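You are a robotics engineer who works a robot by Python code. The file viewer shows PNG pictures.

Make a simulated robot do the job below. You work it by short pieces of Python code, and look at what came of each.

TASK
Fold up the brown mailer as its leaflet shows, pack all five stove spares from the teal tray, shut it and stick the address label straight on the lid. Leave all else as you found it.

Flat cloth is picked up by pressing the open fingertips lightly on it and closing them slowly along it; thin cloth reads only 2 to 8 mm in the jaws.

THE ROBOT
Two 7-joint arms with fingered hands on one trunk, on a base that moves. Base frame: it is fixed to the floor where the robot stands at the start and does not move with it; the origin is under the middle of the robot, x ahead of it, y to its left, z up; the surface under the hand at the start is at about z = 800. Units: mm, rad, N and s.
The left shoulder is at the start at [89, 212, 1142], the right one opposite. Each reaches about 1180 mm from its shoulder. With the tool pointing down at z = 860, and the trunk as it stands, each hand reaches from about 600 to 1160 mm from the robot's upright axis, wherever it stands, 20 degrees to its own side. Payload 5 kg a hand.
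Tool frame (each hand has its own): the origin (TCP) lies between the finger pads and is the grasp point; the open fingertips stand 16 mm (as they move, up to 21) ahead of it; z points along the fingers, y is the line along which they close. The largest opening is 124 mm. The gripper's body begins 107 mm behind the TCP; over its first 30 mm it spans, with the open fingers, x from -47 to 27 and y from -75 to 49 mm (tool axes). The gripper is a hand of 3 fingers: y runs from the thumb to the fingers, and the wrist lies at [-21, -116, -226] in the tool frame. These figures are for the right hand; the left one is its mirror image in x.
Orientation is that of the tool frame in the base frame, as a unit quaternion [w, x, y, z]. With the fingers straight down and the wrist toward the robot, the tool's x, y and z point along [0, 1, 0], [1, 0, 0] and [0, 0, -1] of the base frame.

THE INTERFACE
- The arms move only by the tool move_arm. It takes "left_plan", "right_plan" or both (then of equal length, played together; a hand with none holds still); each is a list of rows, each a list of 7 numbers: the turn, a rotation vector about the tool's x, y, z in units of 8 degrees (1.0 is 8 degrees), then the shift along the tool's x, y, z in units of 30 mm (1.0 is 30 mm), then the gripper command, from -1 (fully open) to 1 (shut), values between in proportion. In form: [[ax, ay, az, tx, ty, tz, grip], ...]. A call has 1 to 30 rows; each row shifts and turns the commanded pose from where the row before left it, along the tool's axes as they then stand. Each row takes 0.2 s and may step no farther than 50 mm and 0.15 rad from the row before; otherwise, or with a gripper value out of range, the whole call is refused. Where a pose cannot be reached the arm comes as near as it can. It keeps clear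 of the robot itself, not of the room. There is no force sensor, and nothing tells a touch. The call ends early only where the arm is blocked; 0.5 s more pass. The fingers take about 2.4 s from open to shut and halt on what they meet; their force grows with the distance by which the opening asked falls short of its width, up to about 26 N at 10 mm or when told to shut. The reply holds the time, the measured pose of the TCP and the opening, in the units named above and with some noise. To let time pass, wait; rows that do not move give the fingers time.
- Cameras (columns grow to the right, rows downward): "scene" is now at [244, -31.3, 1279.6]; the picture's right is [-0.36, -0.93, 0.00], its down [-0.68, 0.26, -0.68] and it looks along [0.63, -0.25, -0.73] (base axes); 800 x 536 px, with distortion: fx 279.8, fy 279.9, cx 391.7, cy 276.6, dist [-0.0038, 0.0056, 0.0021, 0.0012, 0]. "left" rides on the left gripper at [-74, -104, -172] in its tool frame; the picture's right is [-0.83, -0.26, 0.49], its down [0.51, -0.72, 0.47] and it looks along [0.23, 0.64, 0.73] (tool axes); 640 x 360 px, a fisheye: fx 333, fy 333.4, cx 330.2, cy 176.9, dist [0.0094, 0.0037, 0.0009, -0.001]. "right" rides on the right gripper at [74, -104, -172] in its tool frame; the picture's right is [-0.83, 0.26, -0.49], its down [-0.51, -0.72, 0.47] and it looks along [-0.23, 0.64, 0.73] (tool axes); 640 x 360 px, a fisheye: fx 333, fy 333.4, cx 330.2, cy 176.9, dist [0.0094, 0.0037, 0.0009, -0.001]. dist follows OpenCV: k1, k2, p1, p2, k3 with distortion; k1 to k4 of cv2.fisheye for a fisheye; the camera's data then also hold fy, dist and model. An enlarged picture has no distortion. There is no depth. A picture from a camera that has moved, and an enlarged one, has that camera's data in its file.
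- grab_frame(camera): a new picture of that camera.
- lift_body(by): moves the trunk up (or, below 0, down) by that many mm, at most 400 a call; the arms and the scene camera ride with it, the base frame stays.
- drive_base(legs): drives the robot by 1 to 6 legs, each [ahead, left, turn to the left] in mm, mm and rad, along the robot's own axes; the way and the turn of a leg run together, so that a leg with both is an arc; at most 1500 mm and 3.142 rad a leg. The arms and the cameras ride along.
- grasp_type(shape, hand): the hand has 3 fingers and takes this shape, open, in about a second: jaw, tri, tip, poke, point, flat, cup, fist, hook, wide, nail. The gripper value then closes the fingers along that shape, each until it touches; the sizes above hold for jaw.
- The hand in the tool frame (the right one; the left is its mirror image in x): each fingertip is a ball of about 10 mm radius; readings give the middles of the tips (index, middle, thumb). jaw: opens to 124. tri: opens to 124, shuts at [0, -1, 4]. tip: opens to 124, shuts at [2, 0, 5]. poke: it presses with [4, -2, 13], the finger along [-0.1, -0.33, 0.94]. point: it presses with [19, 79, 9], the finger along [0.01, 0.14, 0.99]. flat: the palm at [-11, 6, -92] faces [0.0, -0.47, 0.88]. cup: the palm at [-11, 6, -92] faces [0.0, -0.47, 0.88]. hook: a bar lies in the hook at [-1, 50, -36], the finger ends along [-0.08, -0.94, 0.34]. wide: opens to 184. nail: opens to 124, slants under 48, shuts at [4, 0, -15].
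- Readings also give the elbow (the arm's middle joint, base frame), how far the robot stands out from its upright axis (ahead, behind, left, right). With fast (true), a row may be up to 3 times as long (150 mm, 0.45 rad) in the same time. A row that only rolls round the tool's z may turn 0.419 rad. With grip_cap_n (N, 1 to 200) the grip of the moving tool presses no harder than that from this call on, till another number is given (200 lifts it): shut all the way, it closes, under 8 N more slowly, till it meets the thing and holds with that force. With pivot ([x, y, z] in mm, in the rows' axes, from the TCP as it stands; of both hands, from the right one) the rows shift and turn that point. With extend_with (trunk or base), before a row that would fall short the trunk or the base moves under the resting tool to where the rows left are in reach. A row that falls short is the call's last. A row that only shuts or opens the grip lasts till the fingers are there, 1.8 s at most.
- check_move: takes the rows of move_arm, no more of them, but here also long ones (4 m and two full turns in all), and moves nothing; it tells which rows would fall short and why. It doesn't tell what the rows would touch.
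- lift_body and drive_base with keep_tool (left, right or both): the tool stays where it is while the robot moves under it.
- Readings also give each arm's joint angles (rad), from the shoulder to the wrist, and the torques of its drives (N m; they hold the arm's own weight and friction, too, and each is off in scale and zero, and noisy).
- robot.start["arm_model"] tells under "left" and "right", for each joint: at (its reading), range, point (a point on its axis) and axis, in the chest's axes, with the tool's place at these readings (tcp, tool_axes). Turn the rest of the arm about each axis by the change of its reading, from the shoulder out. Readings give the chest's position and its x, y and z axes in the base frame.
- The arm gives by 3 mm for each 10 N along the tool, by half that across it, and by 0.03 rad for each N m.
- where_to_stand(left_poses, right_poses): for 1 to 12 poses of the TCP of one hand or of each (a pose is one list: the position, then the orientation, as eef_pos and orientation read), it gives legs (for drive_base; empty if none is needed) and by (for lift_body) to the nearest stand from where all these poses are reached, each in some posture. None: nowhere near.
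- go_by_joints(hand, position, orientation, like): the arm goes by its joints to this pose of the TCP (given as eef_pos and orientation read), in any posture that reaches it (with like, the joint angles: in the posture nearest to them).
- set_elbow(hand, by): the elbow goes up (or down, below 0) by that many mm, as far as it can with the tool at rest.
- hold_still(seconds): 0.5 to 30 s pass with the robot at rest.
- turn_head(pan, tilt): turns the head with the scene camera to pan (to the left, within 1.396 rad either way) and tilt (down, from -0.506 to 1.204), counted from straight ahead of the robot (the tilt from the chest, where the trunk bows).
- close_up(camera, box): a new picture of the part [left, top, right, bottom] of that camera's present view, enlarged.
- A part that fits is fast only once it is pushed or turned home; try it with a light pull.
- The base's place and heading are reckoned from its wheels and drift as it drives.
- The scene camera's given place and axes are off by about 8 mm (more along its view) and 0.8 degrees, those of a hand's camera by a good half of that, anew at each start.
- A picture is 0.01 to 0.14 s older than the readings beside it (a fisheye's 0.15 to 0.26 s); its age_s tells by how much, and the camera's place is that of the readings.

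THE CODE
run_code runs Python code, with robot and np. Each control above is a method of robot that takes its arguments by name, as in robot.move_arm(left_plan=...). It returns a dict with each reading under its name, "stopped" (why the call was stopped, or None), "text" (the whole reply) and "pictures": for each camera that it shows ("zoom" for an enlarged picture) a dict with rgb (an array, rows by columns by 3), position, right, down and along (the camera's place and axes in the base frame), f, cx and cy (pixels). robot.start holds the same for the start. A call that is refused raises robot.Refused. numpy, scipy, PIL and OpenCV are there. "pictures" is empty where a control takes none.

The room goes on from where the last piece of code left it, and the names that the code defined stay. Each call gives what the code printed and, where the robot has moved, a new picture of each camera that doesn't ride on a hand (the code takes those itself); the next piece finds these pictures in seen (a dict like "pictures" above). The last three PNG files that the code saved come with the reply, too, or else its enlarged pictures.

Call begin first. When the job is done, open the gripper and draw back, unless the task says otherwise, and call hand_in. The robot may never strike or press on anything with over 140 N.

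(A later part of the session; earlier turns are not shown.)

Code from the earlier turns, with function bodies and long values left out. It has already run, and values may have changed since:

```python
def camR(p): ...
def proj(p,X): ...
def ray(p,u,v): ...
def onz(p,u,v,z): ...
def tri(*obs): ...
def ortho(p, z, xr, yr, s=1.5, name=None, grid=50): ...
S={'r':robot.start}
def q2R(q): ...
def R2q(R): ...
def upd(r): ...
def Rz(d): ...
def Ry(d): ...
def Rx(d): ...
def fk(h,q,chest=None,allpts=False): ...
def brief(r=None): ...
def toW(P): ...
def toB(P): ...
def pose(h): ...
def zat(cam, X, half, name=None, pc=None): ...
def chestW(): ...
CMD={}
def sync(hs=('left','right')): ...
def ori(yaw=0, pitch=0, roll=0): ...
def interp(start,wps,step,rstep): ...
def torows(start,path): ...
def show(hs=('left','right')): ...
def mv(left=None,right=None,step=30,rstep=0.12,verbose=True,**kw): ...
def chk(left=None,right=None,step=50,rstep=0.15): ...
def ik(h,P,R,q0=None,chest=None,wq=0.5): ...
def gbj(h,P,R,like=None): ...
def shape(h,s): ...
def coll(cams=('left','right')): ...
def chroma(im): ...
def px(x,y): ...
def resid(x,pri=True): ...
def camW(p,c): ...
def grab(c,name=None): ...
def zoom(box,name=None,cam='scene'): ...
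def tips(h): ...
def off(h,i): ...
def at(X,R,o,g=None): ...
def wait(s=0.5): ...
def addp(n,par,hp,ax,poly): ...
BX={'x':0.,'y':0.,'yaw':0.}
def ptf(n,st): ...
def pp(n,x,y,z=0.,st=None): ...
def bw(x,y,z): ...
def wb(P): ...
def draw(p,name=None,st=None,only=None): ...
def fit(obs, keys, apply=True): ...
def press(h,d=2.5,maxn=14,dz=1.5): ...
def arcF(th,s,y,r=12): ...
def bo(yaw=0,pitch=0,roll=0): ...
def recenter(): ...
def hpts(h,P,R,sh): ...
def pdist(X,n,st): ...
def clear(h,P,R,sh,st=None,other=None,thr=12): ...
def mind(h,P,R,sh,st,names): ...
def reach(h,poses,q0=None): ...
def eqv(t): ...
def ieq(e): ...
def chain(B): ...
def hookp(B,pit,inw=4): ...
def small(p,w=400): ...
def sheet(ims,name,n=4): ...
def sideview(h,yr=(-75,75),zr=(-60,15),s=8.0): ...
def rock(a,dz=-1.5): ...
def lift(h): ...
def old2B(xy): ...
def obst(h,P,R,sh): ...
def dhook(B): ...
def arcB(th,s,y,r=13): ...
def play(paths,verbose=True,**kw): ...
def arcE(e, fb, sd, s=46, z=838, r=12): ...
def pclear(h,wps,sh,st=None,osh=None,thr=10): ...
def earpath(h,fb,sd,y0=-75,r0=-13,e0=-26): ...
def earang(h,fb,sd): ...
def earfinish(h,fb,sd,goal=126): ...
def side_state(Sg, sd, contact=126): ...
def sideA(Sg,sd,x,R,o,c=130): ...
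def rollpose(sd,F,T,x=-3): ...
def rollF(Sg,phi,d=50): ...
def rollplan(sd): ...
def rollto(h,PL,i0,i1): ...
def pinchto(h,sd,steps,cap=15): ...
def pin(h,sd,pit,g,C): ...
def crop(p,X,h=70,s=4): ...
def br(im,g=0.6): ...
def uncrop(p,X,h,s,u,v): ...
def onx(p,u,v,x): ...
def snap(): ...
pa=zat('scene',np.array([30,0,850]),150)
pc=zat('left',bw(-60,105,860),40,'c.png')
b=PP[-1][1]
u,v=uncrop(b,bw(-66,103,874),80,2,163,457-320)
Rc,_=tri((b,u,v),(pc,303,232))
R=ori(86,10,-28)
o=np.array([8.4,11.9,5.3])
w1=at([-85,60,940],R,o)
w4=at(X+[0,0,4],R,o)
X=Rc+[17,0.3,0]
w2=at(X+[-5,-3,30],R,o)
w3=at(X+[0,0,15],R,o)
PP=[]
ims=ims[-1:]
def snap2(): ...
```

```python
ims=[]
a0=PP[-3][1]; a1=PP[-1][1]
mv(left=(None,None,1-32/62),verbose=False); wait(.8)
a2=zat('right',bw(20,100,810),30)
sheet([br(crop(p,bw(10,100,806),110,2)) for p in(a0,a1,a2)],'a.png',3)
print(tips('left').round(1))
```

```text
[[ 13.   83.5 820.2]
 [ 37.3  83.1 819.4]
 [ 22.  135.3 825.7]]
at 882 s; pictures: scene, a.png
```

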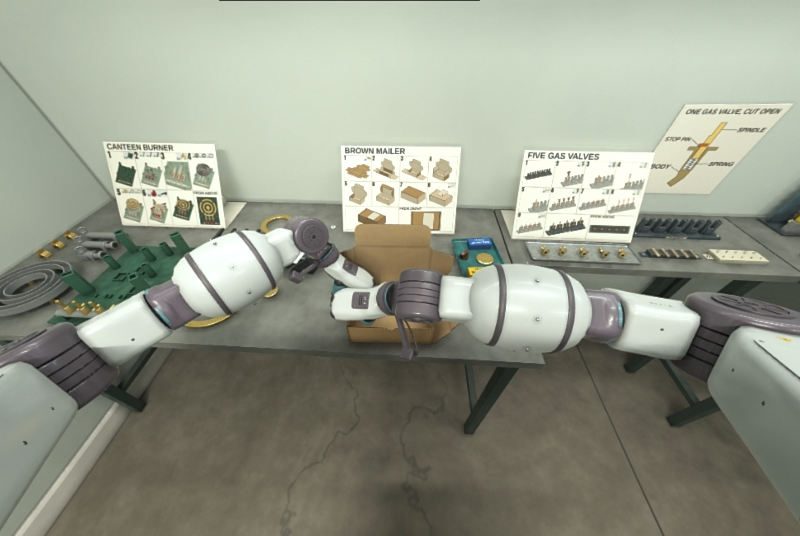

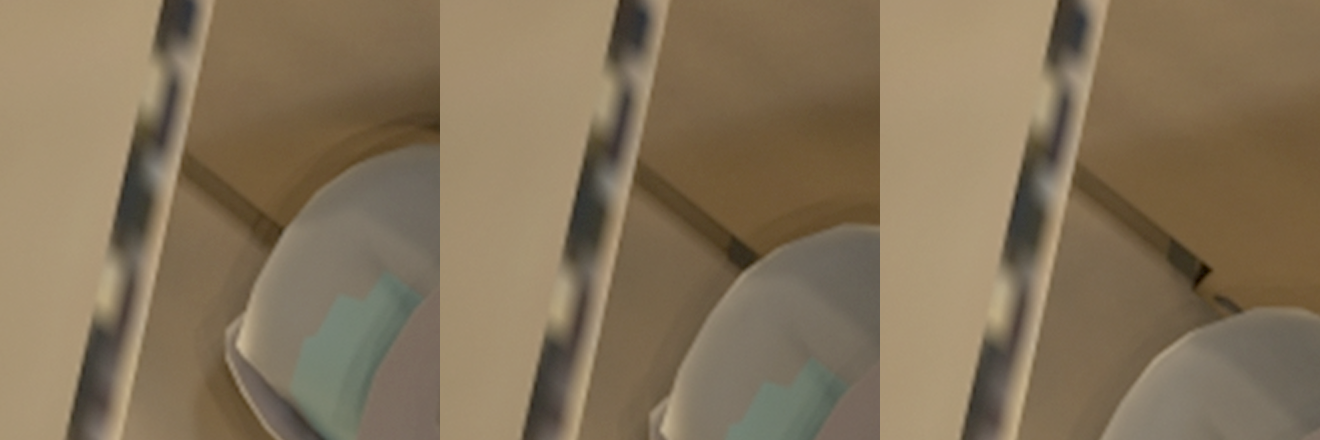

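```python
BX.update(Ul=76,Il=104,Sl=90,lid=-2)
P,R=CMD['left']
RL=ori(-70,10,-44); oL=np.array([-8,12,5])
wsL=[(P+[-3,0,0],R,None),(P+[-3,0,105],R,None),(np.array([10,230,985.]),ori(-85,0,0),0.92),(np.array([130,235,990.]),RL,None),(np.array([150,130,925.]),RL,None),at(bw(115,45,862),RL,oL),at(arcB(81,56,45),RL,oL)]
pclear('left',wsL[:2],0.5,osh='shut'); pclear('left',wsL,'shut',osh='shut')
chk(left=wsL)
```

```text
base/i2:7@[ 19. 108. 827.] | Il/i2:8@[ 19. 108. 827.] | Sl/t2:8@[ 19. 108. 827.] | eBl/t2:8@[ 19. 108. 827.] | Ul/t2:8@[ 19. 108. 872.] | table/i2:9@[ 19. 108. 827.] | other:m2/i0:16@[ 19. 108. 842.]
Il/m2:-9@[ 19. 108. 827.] | Sl/t2:-8@[ 19. 108. 827.] | eBl/t2:-8@[ 19. 108. 827.] | Ul/t2:-8@[ 19. 108. 872.] | B/i2:4@[ 92.  67. 852.] | base/i2:8@[ 19. 108. 827.] | eFl/i1:8@[ 19. 108. 827.] | lid/i1:8@[ 92.  67. 852.] | table/i2:11@[ 19. 108. 827.] | other:m2/i0:12@[ 19. 108. 857.] | label/wrist:47@[ 92.  67. 852.] | disp/wrist:48@[ 92.  67. 852.]
every row is in reach
left fingertips at the last pose, as now bent (base frame): [[662.0, -310.0, 857.0], [678.0, -303.0, 840.0], [642.0, -262.0, 845.0]]
at 882 s; pictures: scene
```

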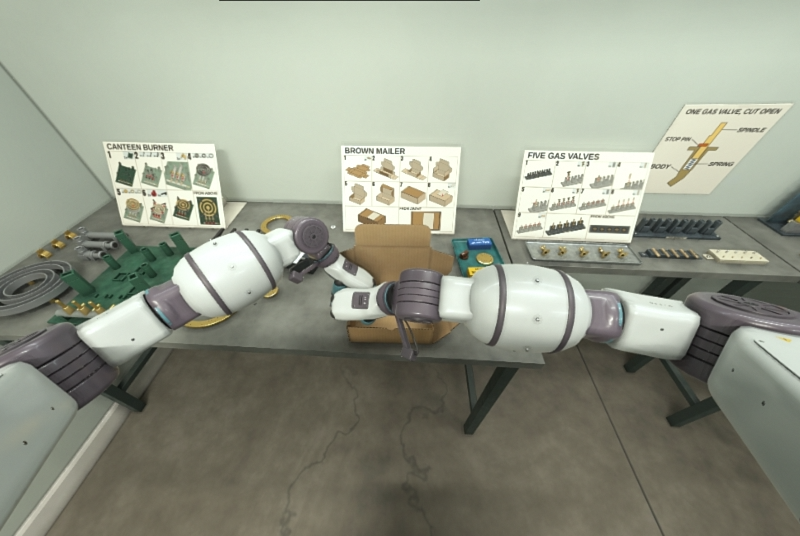

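```python
wsL[-2]=at(bw(115,72,862),RL,oL); wsL[-1]=at(arcB(80,56,72),RL,oL)
mv(left=wsL[:2],step=10,verbose=False)
a3=zat('right',bw(20,100,810),30,'b.png')
mv(left=wsL[2:-1],step=22,verbose=False); mv(left=wsL[-1],step=6); wait(.5)
print((pose('right')[0]-CMD['right'][0]).round(1),(tips('right')[0]-X).round(1),wb(tips('left')[0]),off('left',0))
a4=zat('right',bw(55,100,860),30,'c.png')
a5=zat('left',bw(67,103,860),40,'a.png')
```

```text
L P [ 90.5  94.5 850.3] err [-1.6  0.9 -1.1] aerr [ 0.  -0.3  0.3] w 5.5 jaw elb [-243.  370. 1053.] q [ 1.34  0.45 -0.99  0.92  2.04 -1.48 -0.74]
[-1.1  2.3  6.5] [-1.6  2.2  6.4] [ 87.96  73.26 853.37] [-7.7 11.3  5.5]
at 892 s; pictures: scene, b.png, c.png, a.png
```

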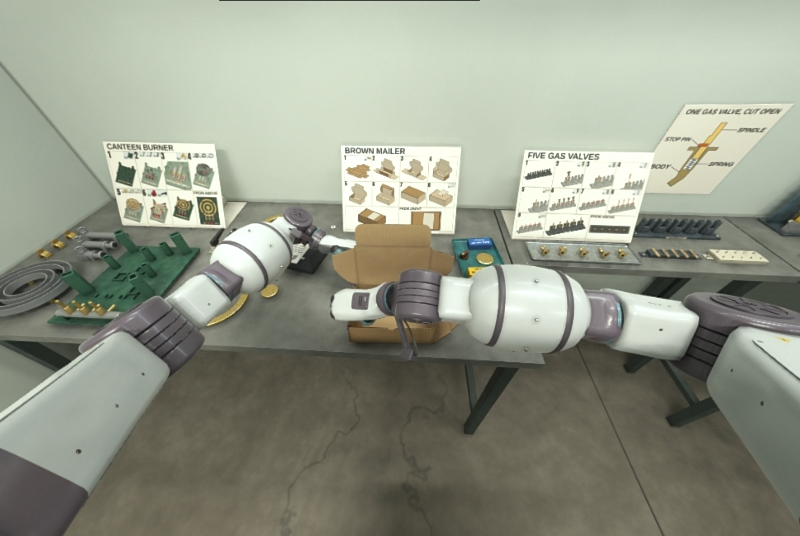

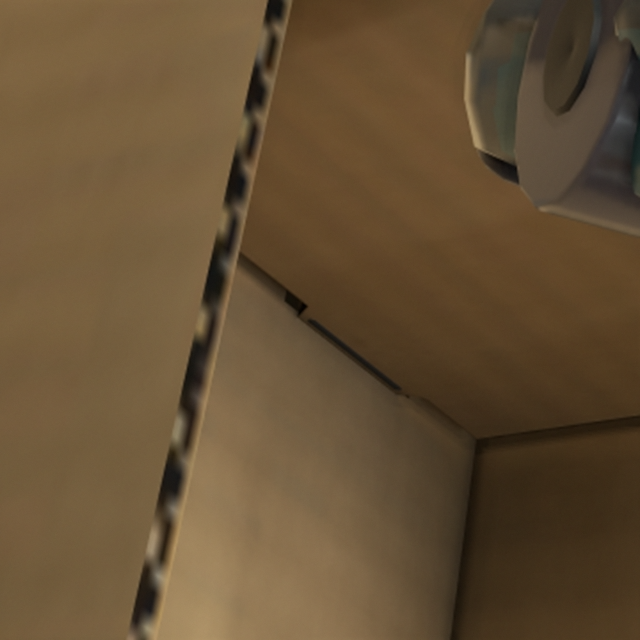

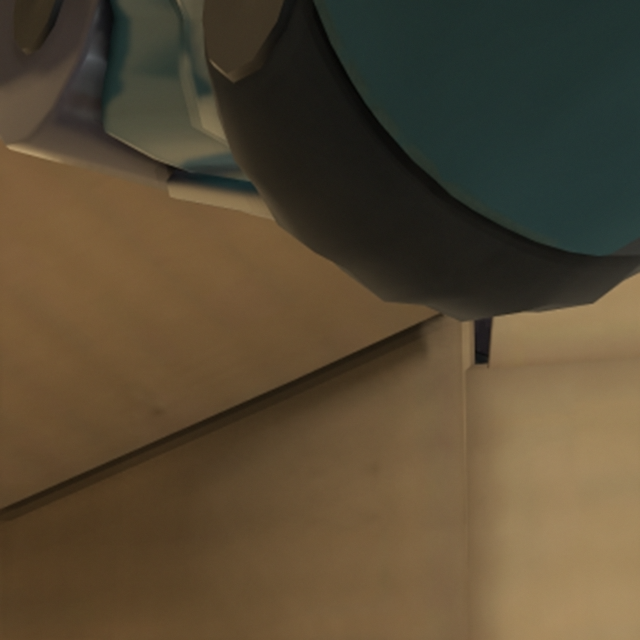

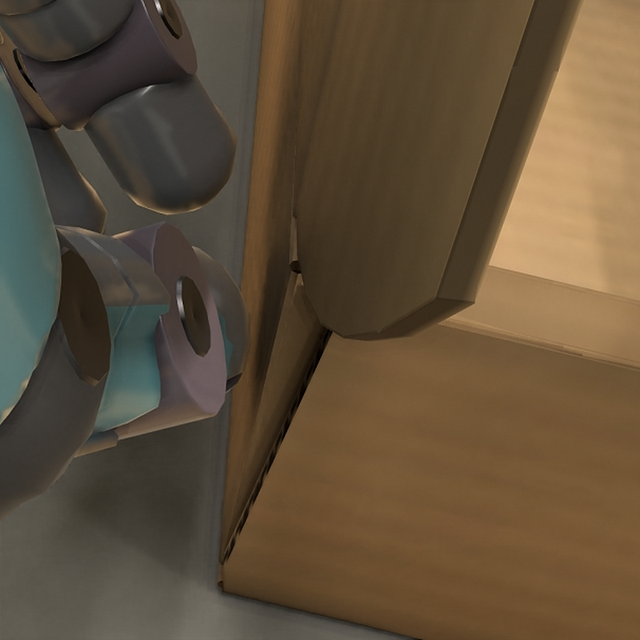

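```python
ims=[]
mv(left=at(arcB(80,56,60),RL,oL),step=5,verbose=False)
for th in (84,87,90,92.5):
    mv(left=at(arcB(th,56,60,12),RL,oL),step=2,verbose=False)
    print(th,(pose('right')[0]-CMD['right'][0]).round(1),(tips('right')[0]-X).round(1),[wb(t).round(1).tolist() for t in tips('left')],off('left',0),off('left',2))
    a=zat('left',bw(67,103,850),40); b=zat('right',bw(30,100,805),30)
    ims.append(np.vstack([br(a['rgb'][::2,::2]),br(crop(b,bw(33,100,804),160,1))]))
sheet(ims,'a.png',4)
```

```text
84 [-1.3  2.4  6. ] [-0.4  2.2  6.3] [[84.9, 60.1, 854.6], [102.0, 64.5, 838.7], [81.7, 84.1, 845.8]] [-7.7 11.3  5.5] [  1.3 -12.8   4.7]
87 [-0.9  2.3  6.5] [-0.8  2.7  6.4] [[79.8, 61.5, 854.8], [96.9, 65.9, 838.9], [77.9, 86.2, 847.4]] [-7.7 11.3  5.5] [  1.4 -12.7   2.7]
90 [-1.1  2.4  6.1] [-1.   2.8  6.1] [[80.5, 60.7, 856.3], [97.6, 65.1, 840.4], [78.4, 85.2, 848.9]] [-7.7 11.3  5.5] [  1.2 -12.6   2.9]
92.5 [-2.3  3.1  6.7] [-2.4  2.2  6.5] [[77.9, 60.3, 858.1], [95.0, 64.7, 842.3], [76.6, 83.3, 850.0]] [-7.7 11.3  5.5] [  1.9 -11.    3.4]
at 897 s; pictures: scene, a.png
```

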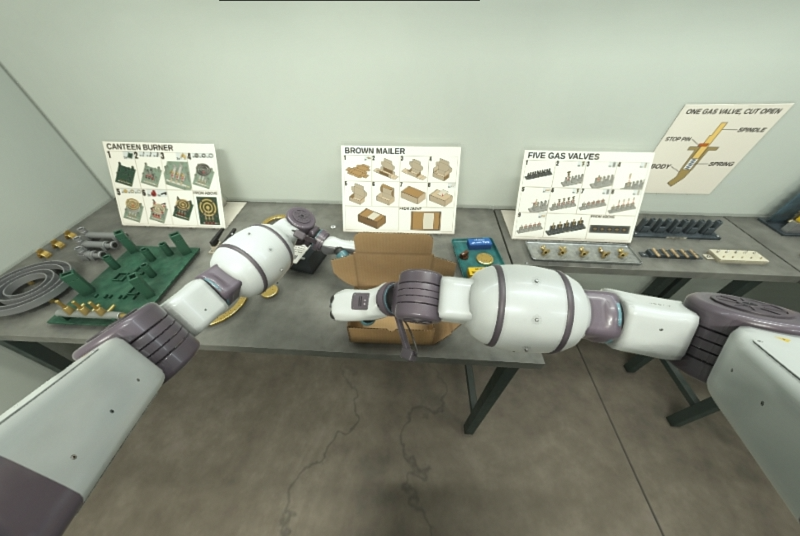

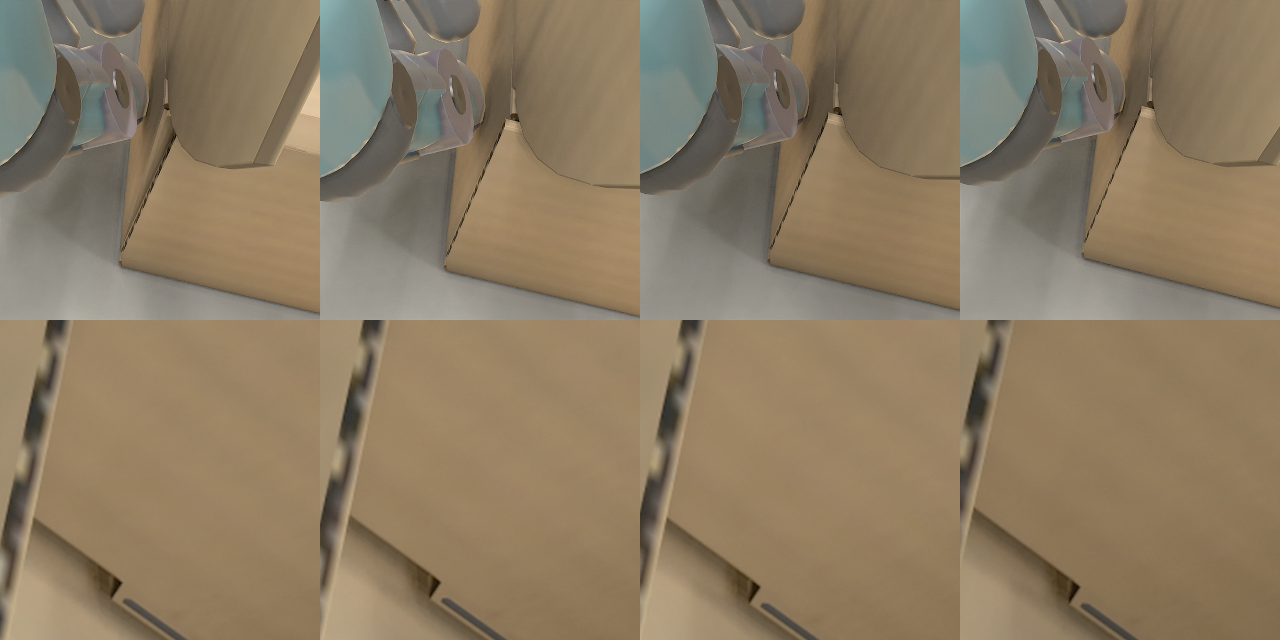

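```python
mv(left=at(arcB(80,56,60),RL,oL),step=3,verbose=False); wait(.5)
a=zat('right',Rc,15,'a.png'); b=zat('right',bw(0,90,830),80,'b.png'); c=zat('left',bw(30,103,860),70,'c.png')
print((pose('right')[0]-CMD['right'][0]).round(1),(tips('right')[0]-X).round(1))
```

```text
[-2.   2.9  6.4] [-2.6  4.1  6.4]
at 899 s; pictures: scene, a.png, b.png, c.png
```

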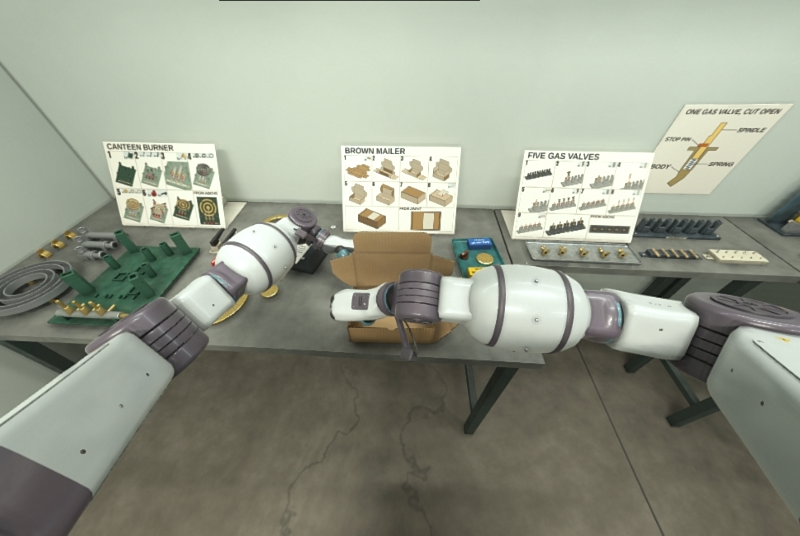

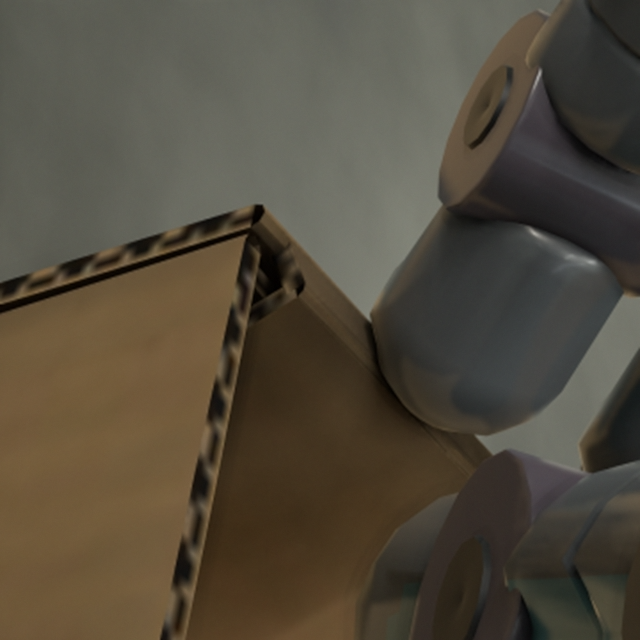

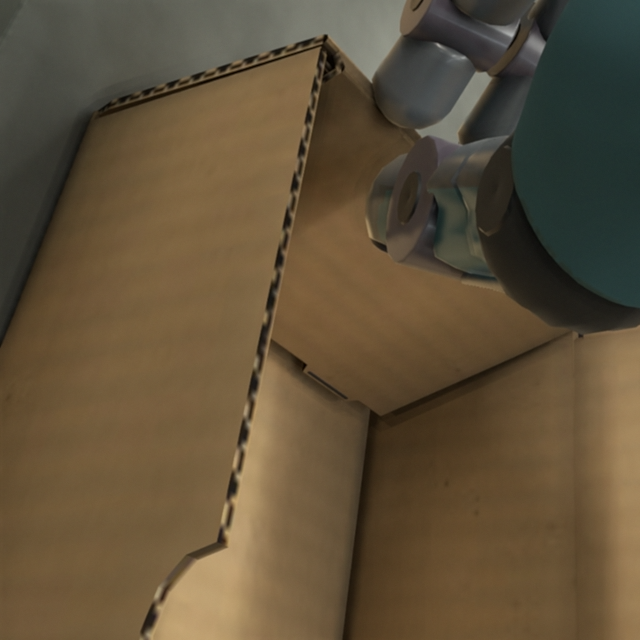

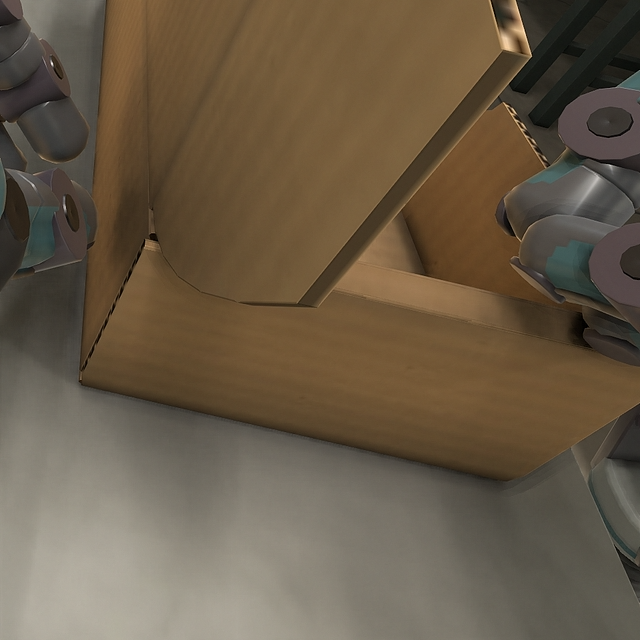

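```python
RLp=ori(-88,-6,4)
back=[at(bw(115,72,862),RL,oL),(np.array([150,130,925.]),RL,None),(np.array([130,235,990.]),RL,None),(np.array([5,230,985.]),ori(-85,0,3),0.0),(np.array([12,110,945.]),RLp,-0.1)]
pclear('left',back,0.0,osh='shut')
mv(left=back,step=22); wait(.5)
pb=zat('left',bw(0,103,840),90,'b.png')
pa=zat('scene',np.array([30,0,870]),170); draw(pa,'a.png')
```

```text
B/t2:8@[105.  88. 855.] | eBl/t2:8@[105.  88. 855.] | Sl/t2:10@[105.  88. 855.] | table/m2:35@[105.  88. 855.] | other:m0/i1:35@[  9. 163. 963.] | label/wrist:48@[105.  88. 855.] | disp/wrist:51@[105.  88. 855.]
L P [  9.4 109.3 943.7] err [-2.6 -0.7 -1.3] aerr [ 0.1 -0.   0.4] w 66.7 jaw elb [-311.  501. 1113.] q [ 1.39  0.76 -1.06  1.81  1.51 -1.3  -0.74]
at 905 s; pictures: scene, b.png, a.png
```

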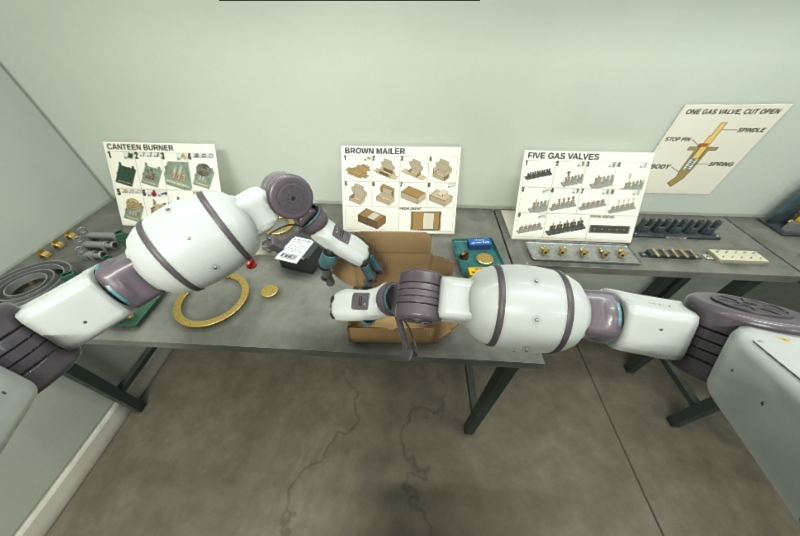

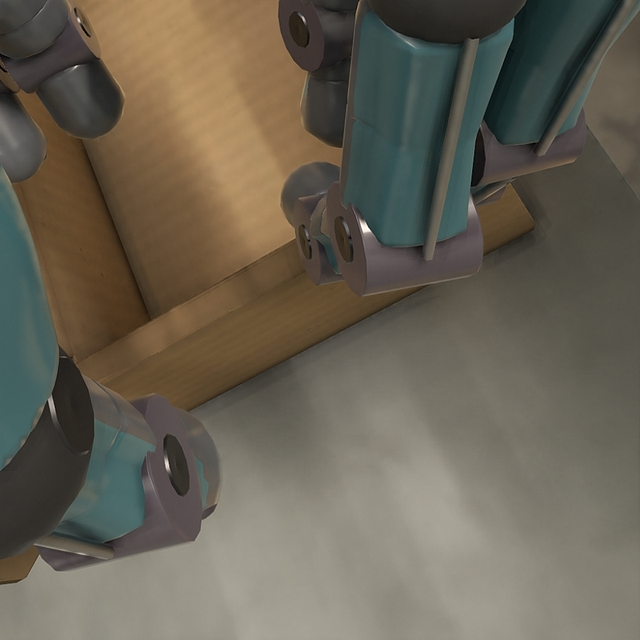

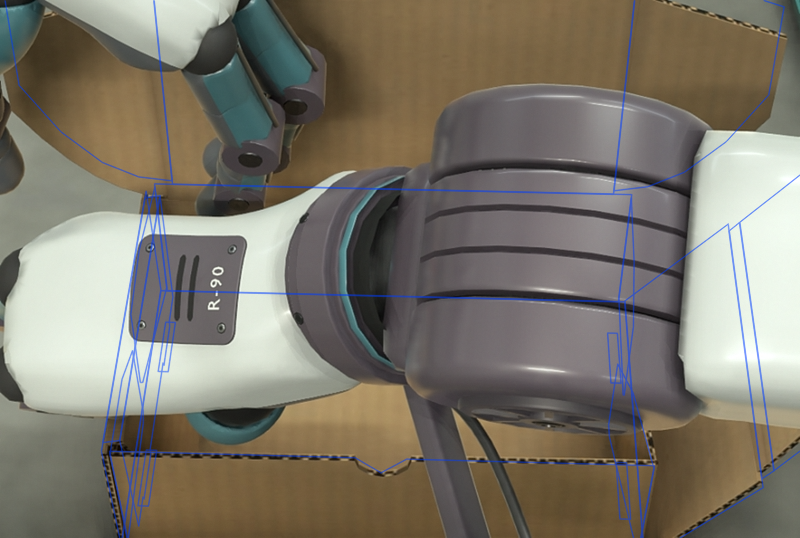

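```python
ws=[(np.array([14,103,900.]),RLp,-0.1),(np.array([15,103,834.]),RLp,-0.1)]
st=dict(BX,Ul=75,Il=80,B=91)
pclear('left',ws,-0.1,st=st,osh='shut')
mv(left=ws,step=12,verbose=False)
mv(left=(np.array([15,107.5,831.]),RLp,1-34/62),step=1.5,verbose=False); wait(.6)
print(tips('left').round(1))
P,R_=CMD['right']; mv(right=(P+[0,0,16],R_),step=3,verbose=False)
mv(left=(np.array([15,107.5,827.]),RLp,1-10/62),step=1.0,verbose=False,grip_cap_n=12); wait(.8)
print(tips('left').round(1),S['r']['left_gripper_width'])
w1=at([-75,60,925],R,o); w2=(np.array([-25,-120,965.]),ori(78,8,5),None)
R=ori(86,10,-28); w1=at([-75,60,925],R,o)
mv(right=[w1,w2],step=20,verbose=False); wait(.5)
pa=zat('scene',np.array([30,0,850]),150); draw(pa,'a.png')
ims=[]; snap(); sheet(ims,'b.png',1)
pc=zat('left',bw(-60,105,860),40,'c.png')
```

```text
Il/i2:8@[ 15. 103. 834.] | table/i2:14@[ 15. 103. 834.] | other:m2/i0:20@[ 15. 103. 834.]
[[  9.2  81.9 821.4]
 [ 32.4  81.6 822.5]
 [ 13.8 134.8 829.5]]
[[  5.9  93.8 821.7]
 [ 30.4  94.5 823.7]
 [ 12.2 120.5 826.3]] 14.4
at 918 s; pictures: scene, a.png, b.png, c.png
```

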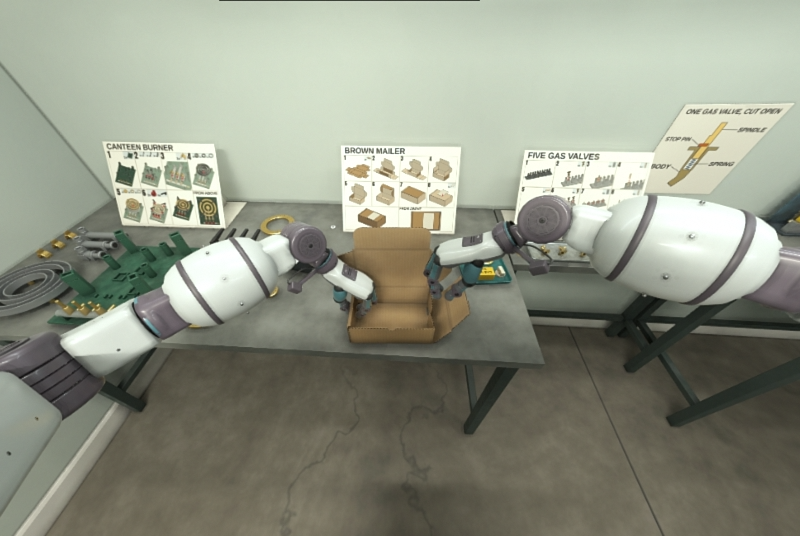

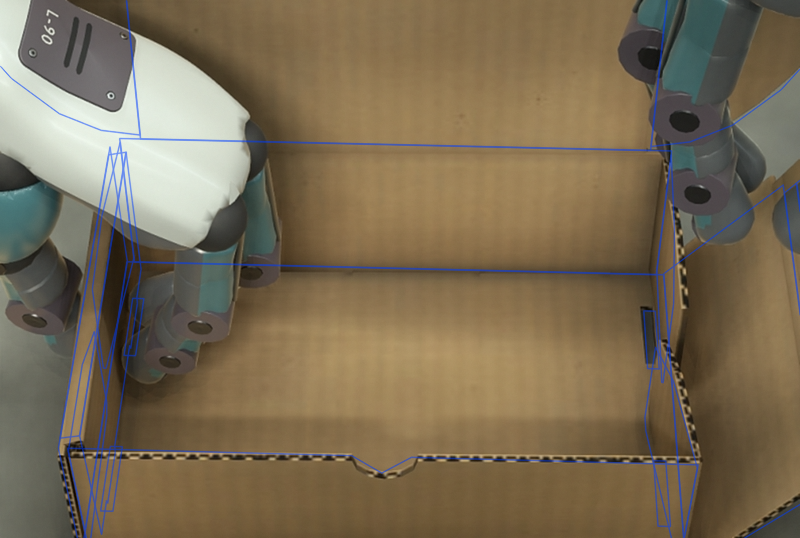

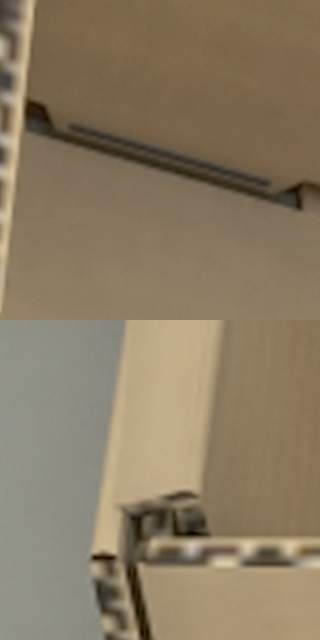

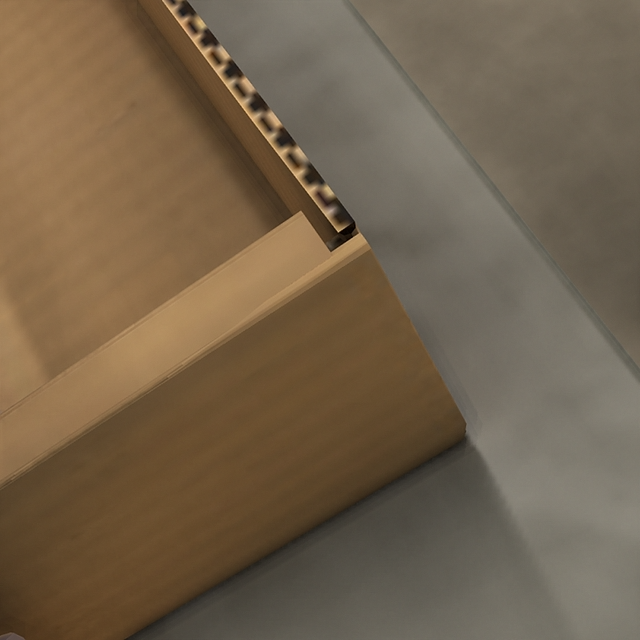

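```python
b=PP[-1][1]
u,v=uncrop(b,bw(-66,103,874),80,2,198,491-320)
Rc,_=tri((b,u,v),(pc,302,211)); print(Rc,_)
ims=ims[-1:]
for wc in (13.5,10.3):
    mv(left=(None,None,1-wc/62),verbose=False,grip_cap_n=200); wait(.8)
    t=tips('left'); print(wc,t.round(1).tolist(), S['r']['left_gripper_width'],(off('left',0)[1]+off('left',1)[1])/2-off('left',2)[1])
    snap()
sheet(ims,'b.png',3)
pa=zat('scene',np.array([30,0,850]),150,'a.png')
```

```text
[-70.43  99.86 875.13] [0.7 0.7]
13.5 [[5.9, 93.2, 818.7], [30.0, 93.5, 820.5], [13.2, 127.3, 824.6]] 12.9 34.55
10.3 [[5.7, 94.9, 819.4], [29.6, 96.0, 821.9], [12.3, 121.9, 825.3]] 12.0 27.0
at 921 s; pictures: scene, b.png, a.png
```

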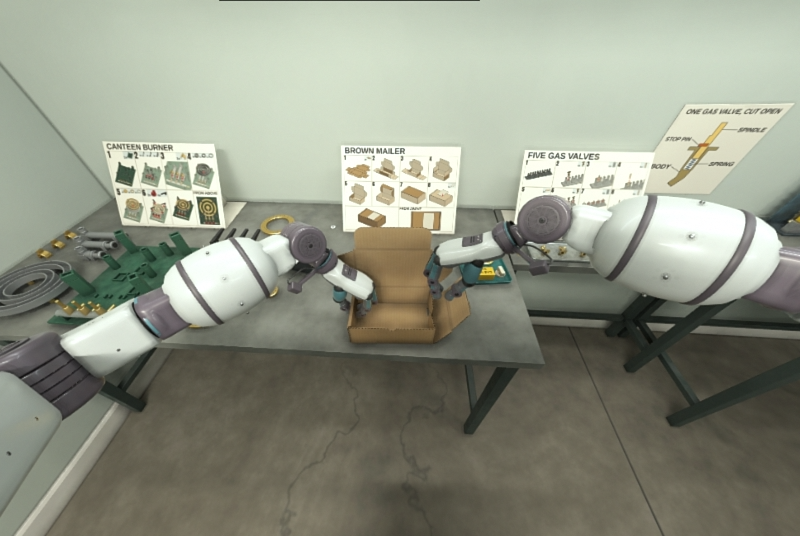

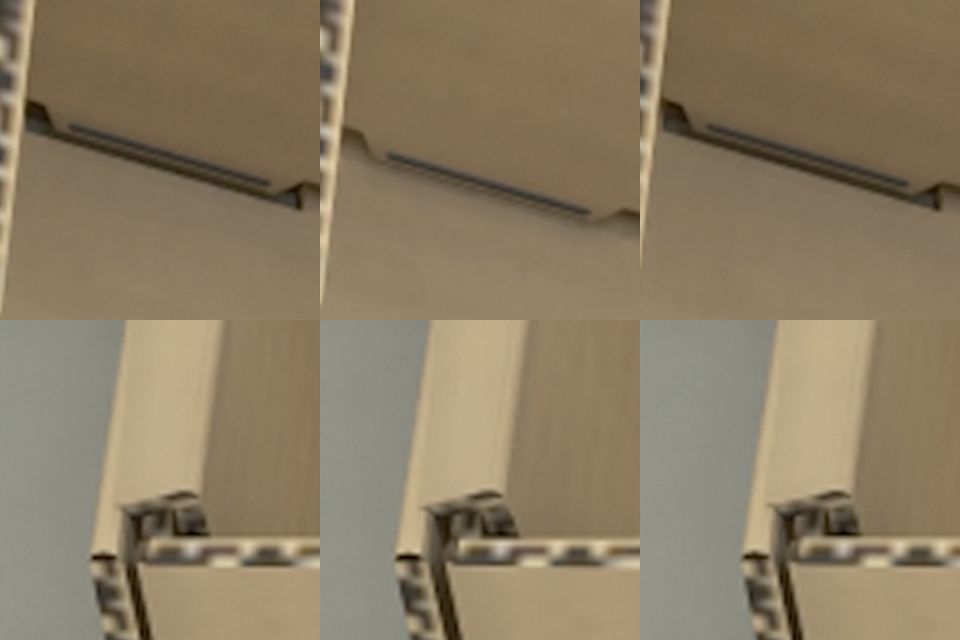

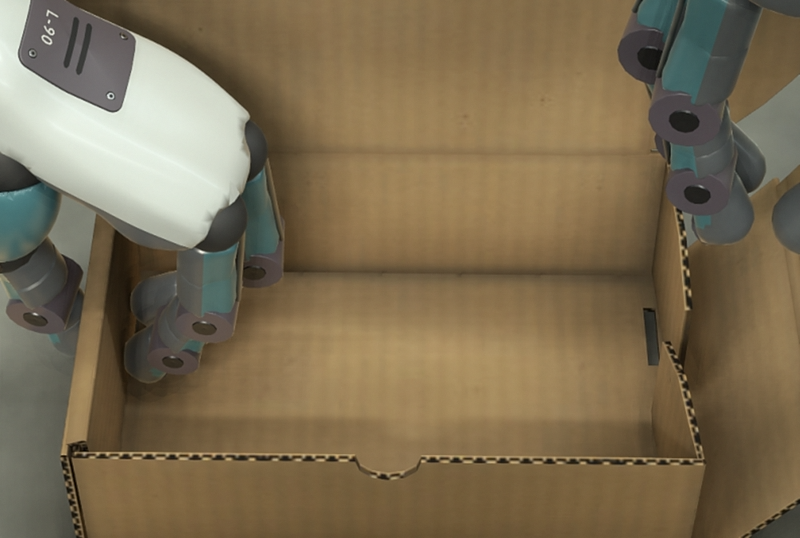

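```python
fit([(pa,703,461,'F',-136,-105.5),(pa,75,455,'F',-136,105.5),(pa,644,309,'base',49,-99.5),(pa,647,364,'base',21,-99.5)],['x','y','yaw','F'])
mv(left=(None,None,1-6/62),verbose=False,grip_cap_n=6); wait(.6)
Rc=Rc+[0,-0.7,0]; print(wb(Rc))
X=Rc+Rz(BX['yaw'])@np.array([14,-2.0,0])
R=ori(87,6,-28)
w1=at([-85,60,940],R,o); w2=at(X+[-5,-3,30],R,o); w3=at(X+[0,0,15],R,o); w4=at(X+[0,0,6],R,o)
pclear('right',[w1,w2,w3,w4],'shut',osh='shut')
mv(right=[w1,w2],step=20,verbose=False); mv(right=w3,step=5); wait(.5)
print(tips('right')[0]-X, S['r']['left_gripper_width'])
ims=[]; PP=[]; snap2()
for i in range(12):
    P,R_=CMD['right']; dy=(X[1]-tips('right')[0][1])*0.6
    mv(right=(P+[0,dy,-2.2],R_),verbose=False)
    e=pose('right')[0]-CMD['right'][0]
    print(e.round(1),(tips('right')[0]-X).round(1),off('right',0), S['r']['left_gripper_width'])
    if i in(3,5) or e[2]>9.5: snap2()
    if e[2]>9.5 or tips('right')[0][2]<877: break
sheet(ims,'a.png',4)
```

```text
{'x': 1.9, 'y': 2.1, 'yaw': 3.8, 'F': 89.9} res [0.45 0.62 0.63 0.72]
[-65.8  101.59 875.13]
Il/i2:1@[-51.  85. 889.] | Ul/i2:1@[-51.  85. 889.] | F/i2:7@[-51.  85. 889.] | Sl/i2:7@[-51.  85. 889.] | eFl/i2:7@[-51.  85. 889.] | other:i0/m2:12@[-51.  85. 889.] | table/i2:71@[-51.  85. 889.]
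R P [-50.9  85.  896.4] err [ 0.6 -0.5 -1.2] aerr [0.  0.  0.1] w 6.1 jaw elb [-185. -489. 1121.] q [ 1.5   0.66 -1.54  2.11  0.62 -0.81  0.05]
[ 0.17 -0.19 15.28] 12.6
[2.1 1.  0.3] [ 1.7  1.4 14.5] [ 8.1 12.3  3.9] 12.6
[ 1.5 -0.2  0.1] [ 1.1 -0.7 12.1] [ 8.1 12.3  3.9] 12.6
[-0.  -0.4 -0.1] [ 0.1 -1.9  8.6] [ 8.1 10.8  5. ] 12.6
[0.3 0.8 0.5] [0.4 0.4 7. ] [ 8.1 10.8  5. ] 10.9
[0.9 0.9 1.5] [1.1 1.7 5.8] [ 8.1 12.2  5.2] 9.4
[ 1.4  0.7 -1.3] [ 1.6  2.  -0.5] [ 8.7 13.6  6.4] 9.1
at 931 s; pictures: scene, a.png
```

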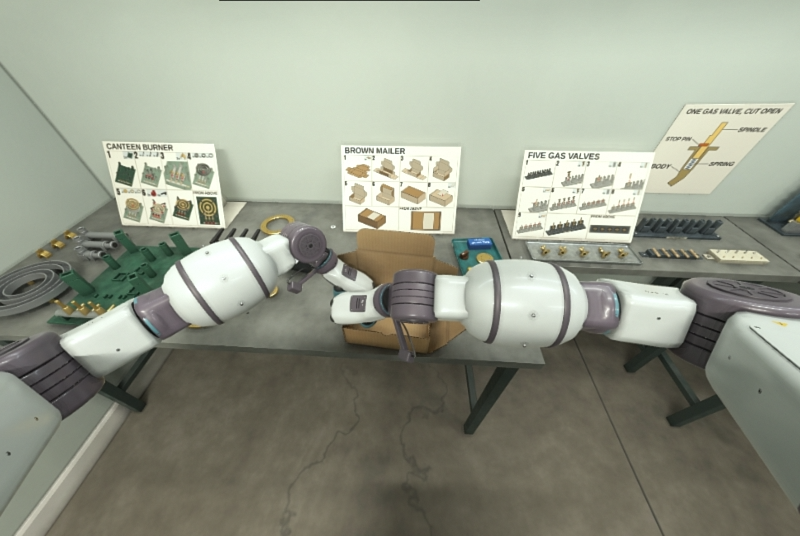

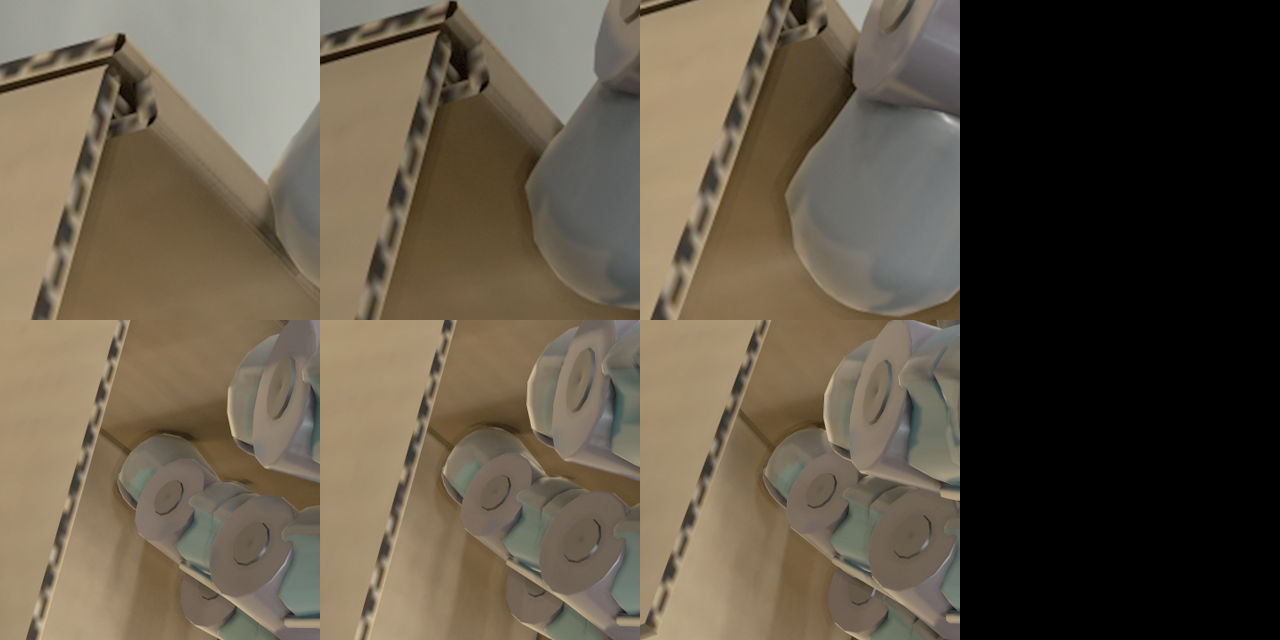

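```python
P,R_=CMD['right']; mv(right=(P+[0,-4,30],R_),step=5,verbose=False)
mv(left=(None,None,1.0),verbose=False,grip_cap_n=16); wait(1.0)
mv(right=[at([-75,60,930],R,o),(np.array([-25,-120,975.]),ori(78,8,5),None)],step=20,verbose=False); wait(.5)
pa=zat('scene',np.array([30,0,850]),150); draw(pa,'a.png')
pb=zat('scene',bw(-66,103,874),12,'b.png')
pc=zat('left',bw(-60,105,860),40,'c.png')
print(tips('left').round(1))
```

```text
[[  6.6  97.  820.1]
 [ 29.9  97.6 822.7]
 [ 12.9 122.2 824.9]]
at 938 s; pictures: scene, a.png, b.png, c.png
```

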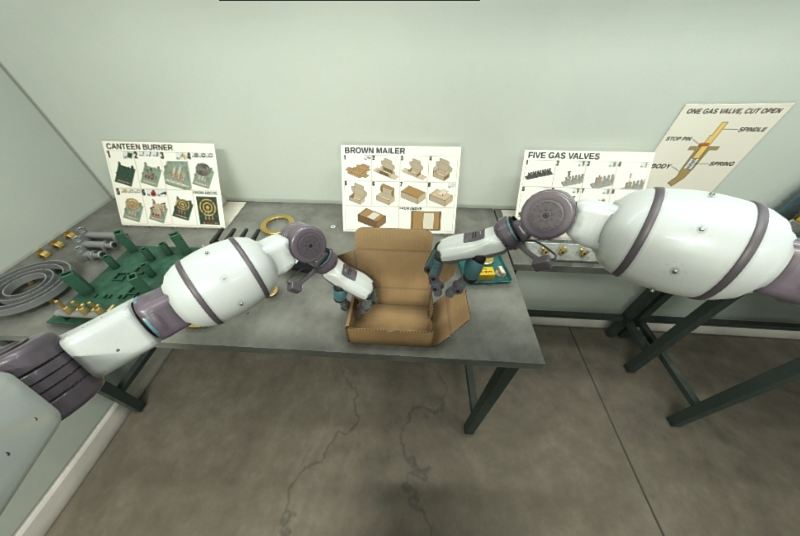

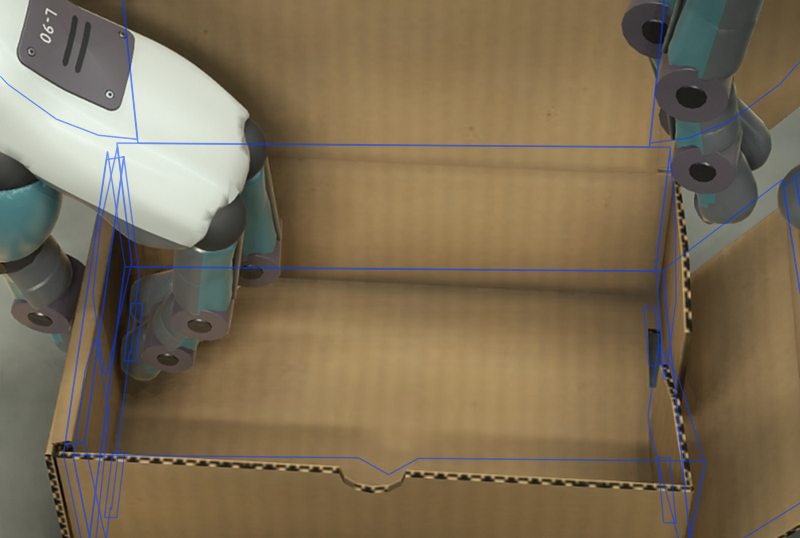

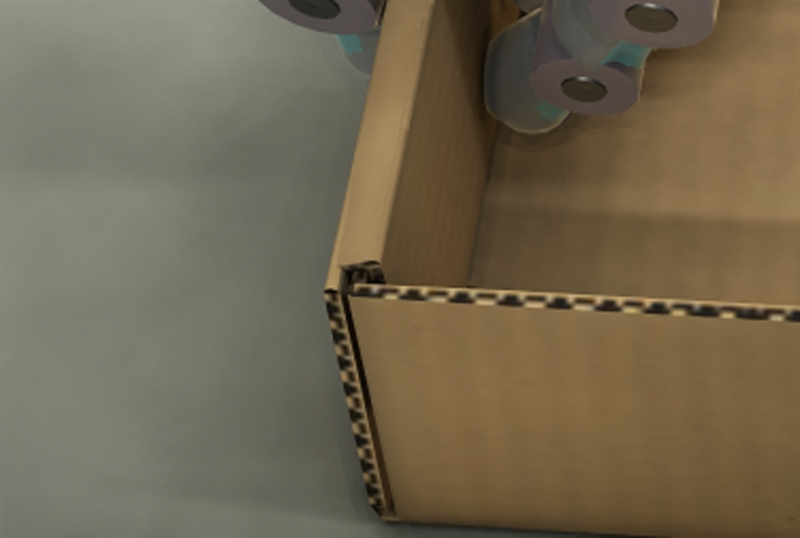

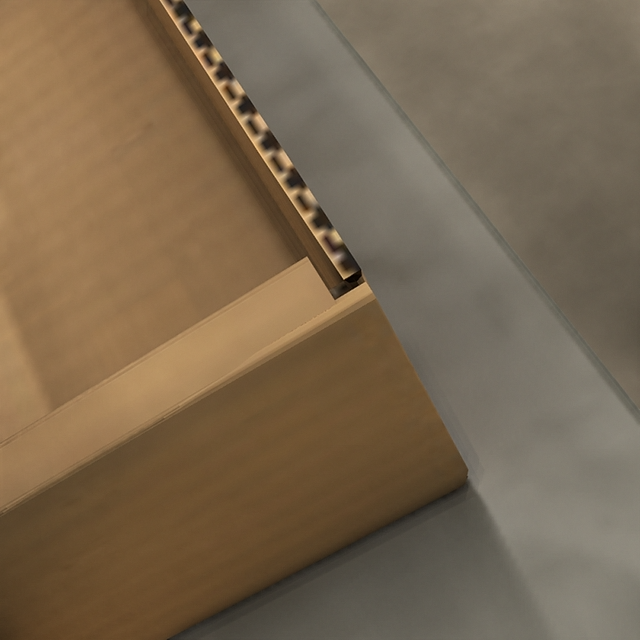

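```python
fit([(pa,691,488,'F',-136,-105.5),(pa,60,455,'F',-136,105.5),(pa,649,330,'base',49,-99.5),(pa,650,387,'base',21,-99.5),(pa,678,173,'B',136,-105.5)],['x','y','yaw','F','B'])
Rc,_=tri((pb,380,261),(pc,307,257)); print(Rc,_,wb(Rc))
X=Rc+Rz(BX['yaw'])@np.array([15,1.2,0])
R=ori(86,8,-28)
w1=at([-85,60,940],R,o); w2=at(X+[-5,-3,30],R,o); w3=at(X+[0,0,15],R,o); w4=at(X+[0,0,6],R,o)
pclear('right',[w1,w2,w3,w4],'shut',osh='shut')
mv(right=[w1,w2],step=20,verbose=False); mv(right=w3,step=5); wait(.5)
print(tips('right')[0]-X, S['r']['left_gripper_width'])
ims=[]; PP=[]; snap2()
for i in range(12):
    P,R_=CMD['right']; dy=np.clip((X[1]-tips('right')[0][1])*0.3,-.4,.4)
    mv(right=(P+[0,dy,-2.2],R_),verbose=False)
    e=pose('right')[0]-CMD['right'][0]
    print(e.round(1),(tips('right')[0]-X).round(1),off('right',0), S['r']['left_gripper_width'])
    if i in(4,6) or e[2]>11: snap2()
    if e[2]>11 or tips('right')[0][2]<879: break
sheet(ims,'a.png',4)
```

```text
{'x': -3.8, 'y': 3.1, 'yaw': 0.9, 'F': 90.1, 'B': 87.1} res [0.66 0.52 0.48 0.34 0.28]
[-70.82 103.58 874.95] [0.7 0.7] [-65.47 101.45 874.95]
Il/i2:-2@[-51.  92. 888.] | Ul/i2:-2@[-51.  92. 888.] | Sl/i2:4@[-51.  92. 888.] | eFl/i2:5@[-51.  92. 888.] | F/i2:7@[-51.  92. 888.] | other:palm/m2:16@[-56.  89. 912.] | table/i2:70@[-51.  92. 888.]
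R P [-51.3  91.8 894.5] err [-0.3 -0.3 -2.6] aerr [ 0.1 -0.2 -0. ] w 5.3 jaw elb [-182. -485. 1117.] q [ 1.5   0.65 -1.56  2.1   0.58 -0.77  0.08]
[-1.19 -0.27 12.8 ] 7.9
[-0.3  0.1 -2.9] [-1.2  0.2 10.5] [ 8.9 12.   4.4] 7.9
[-0.3  0.1 -1.2] [-1.2  0.1 10. ] [ 8.9 12.   4.4] 7.9
[1.9 1.5 2.5] [ 2.3  1.8 11.3] [ 7.9 12.3  5.3] 7.9
[1.7 2.3 4.5] [ 2.2  2.3 11.1] [ 7.9 12.3  5.3] 7.9
[1.5 2.3 6.6] [ 1.9  1.9 11.1] [ 7.9 12.3  5.3] 7.9
[1.5 2.9 9.2] [ 1.9  0.6 11.7] [ 7.8 10.8  4.9] 7.9
[ 1.5  2.7 10.9] [ 1.9  1.4 10.9] [ 8.  11.9  5.4] 7.9
[ 0.3  2.8 12.3] [ 0.8  1.1 10.1] [ 8.  11.9  5.4] 7.9
at 947 s; pictures: scene, a.png
```

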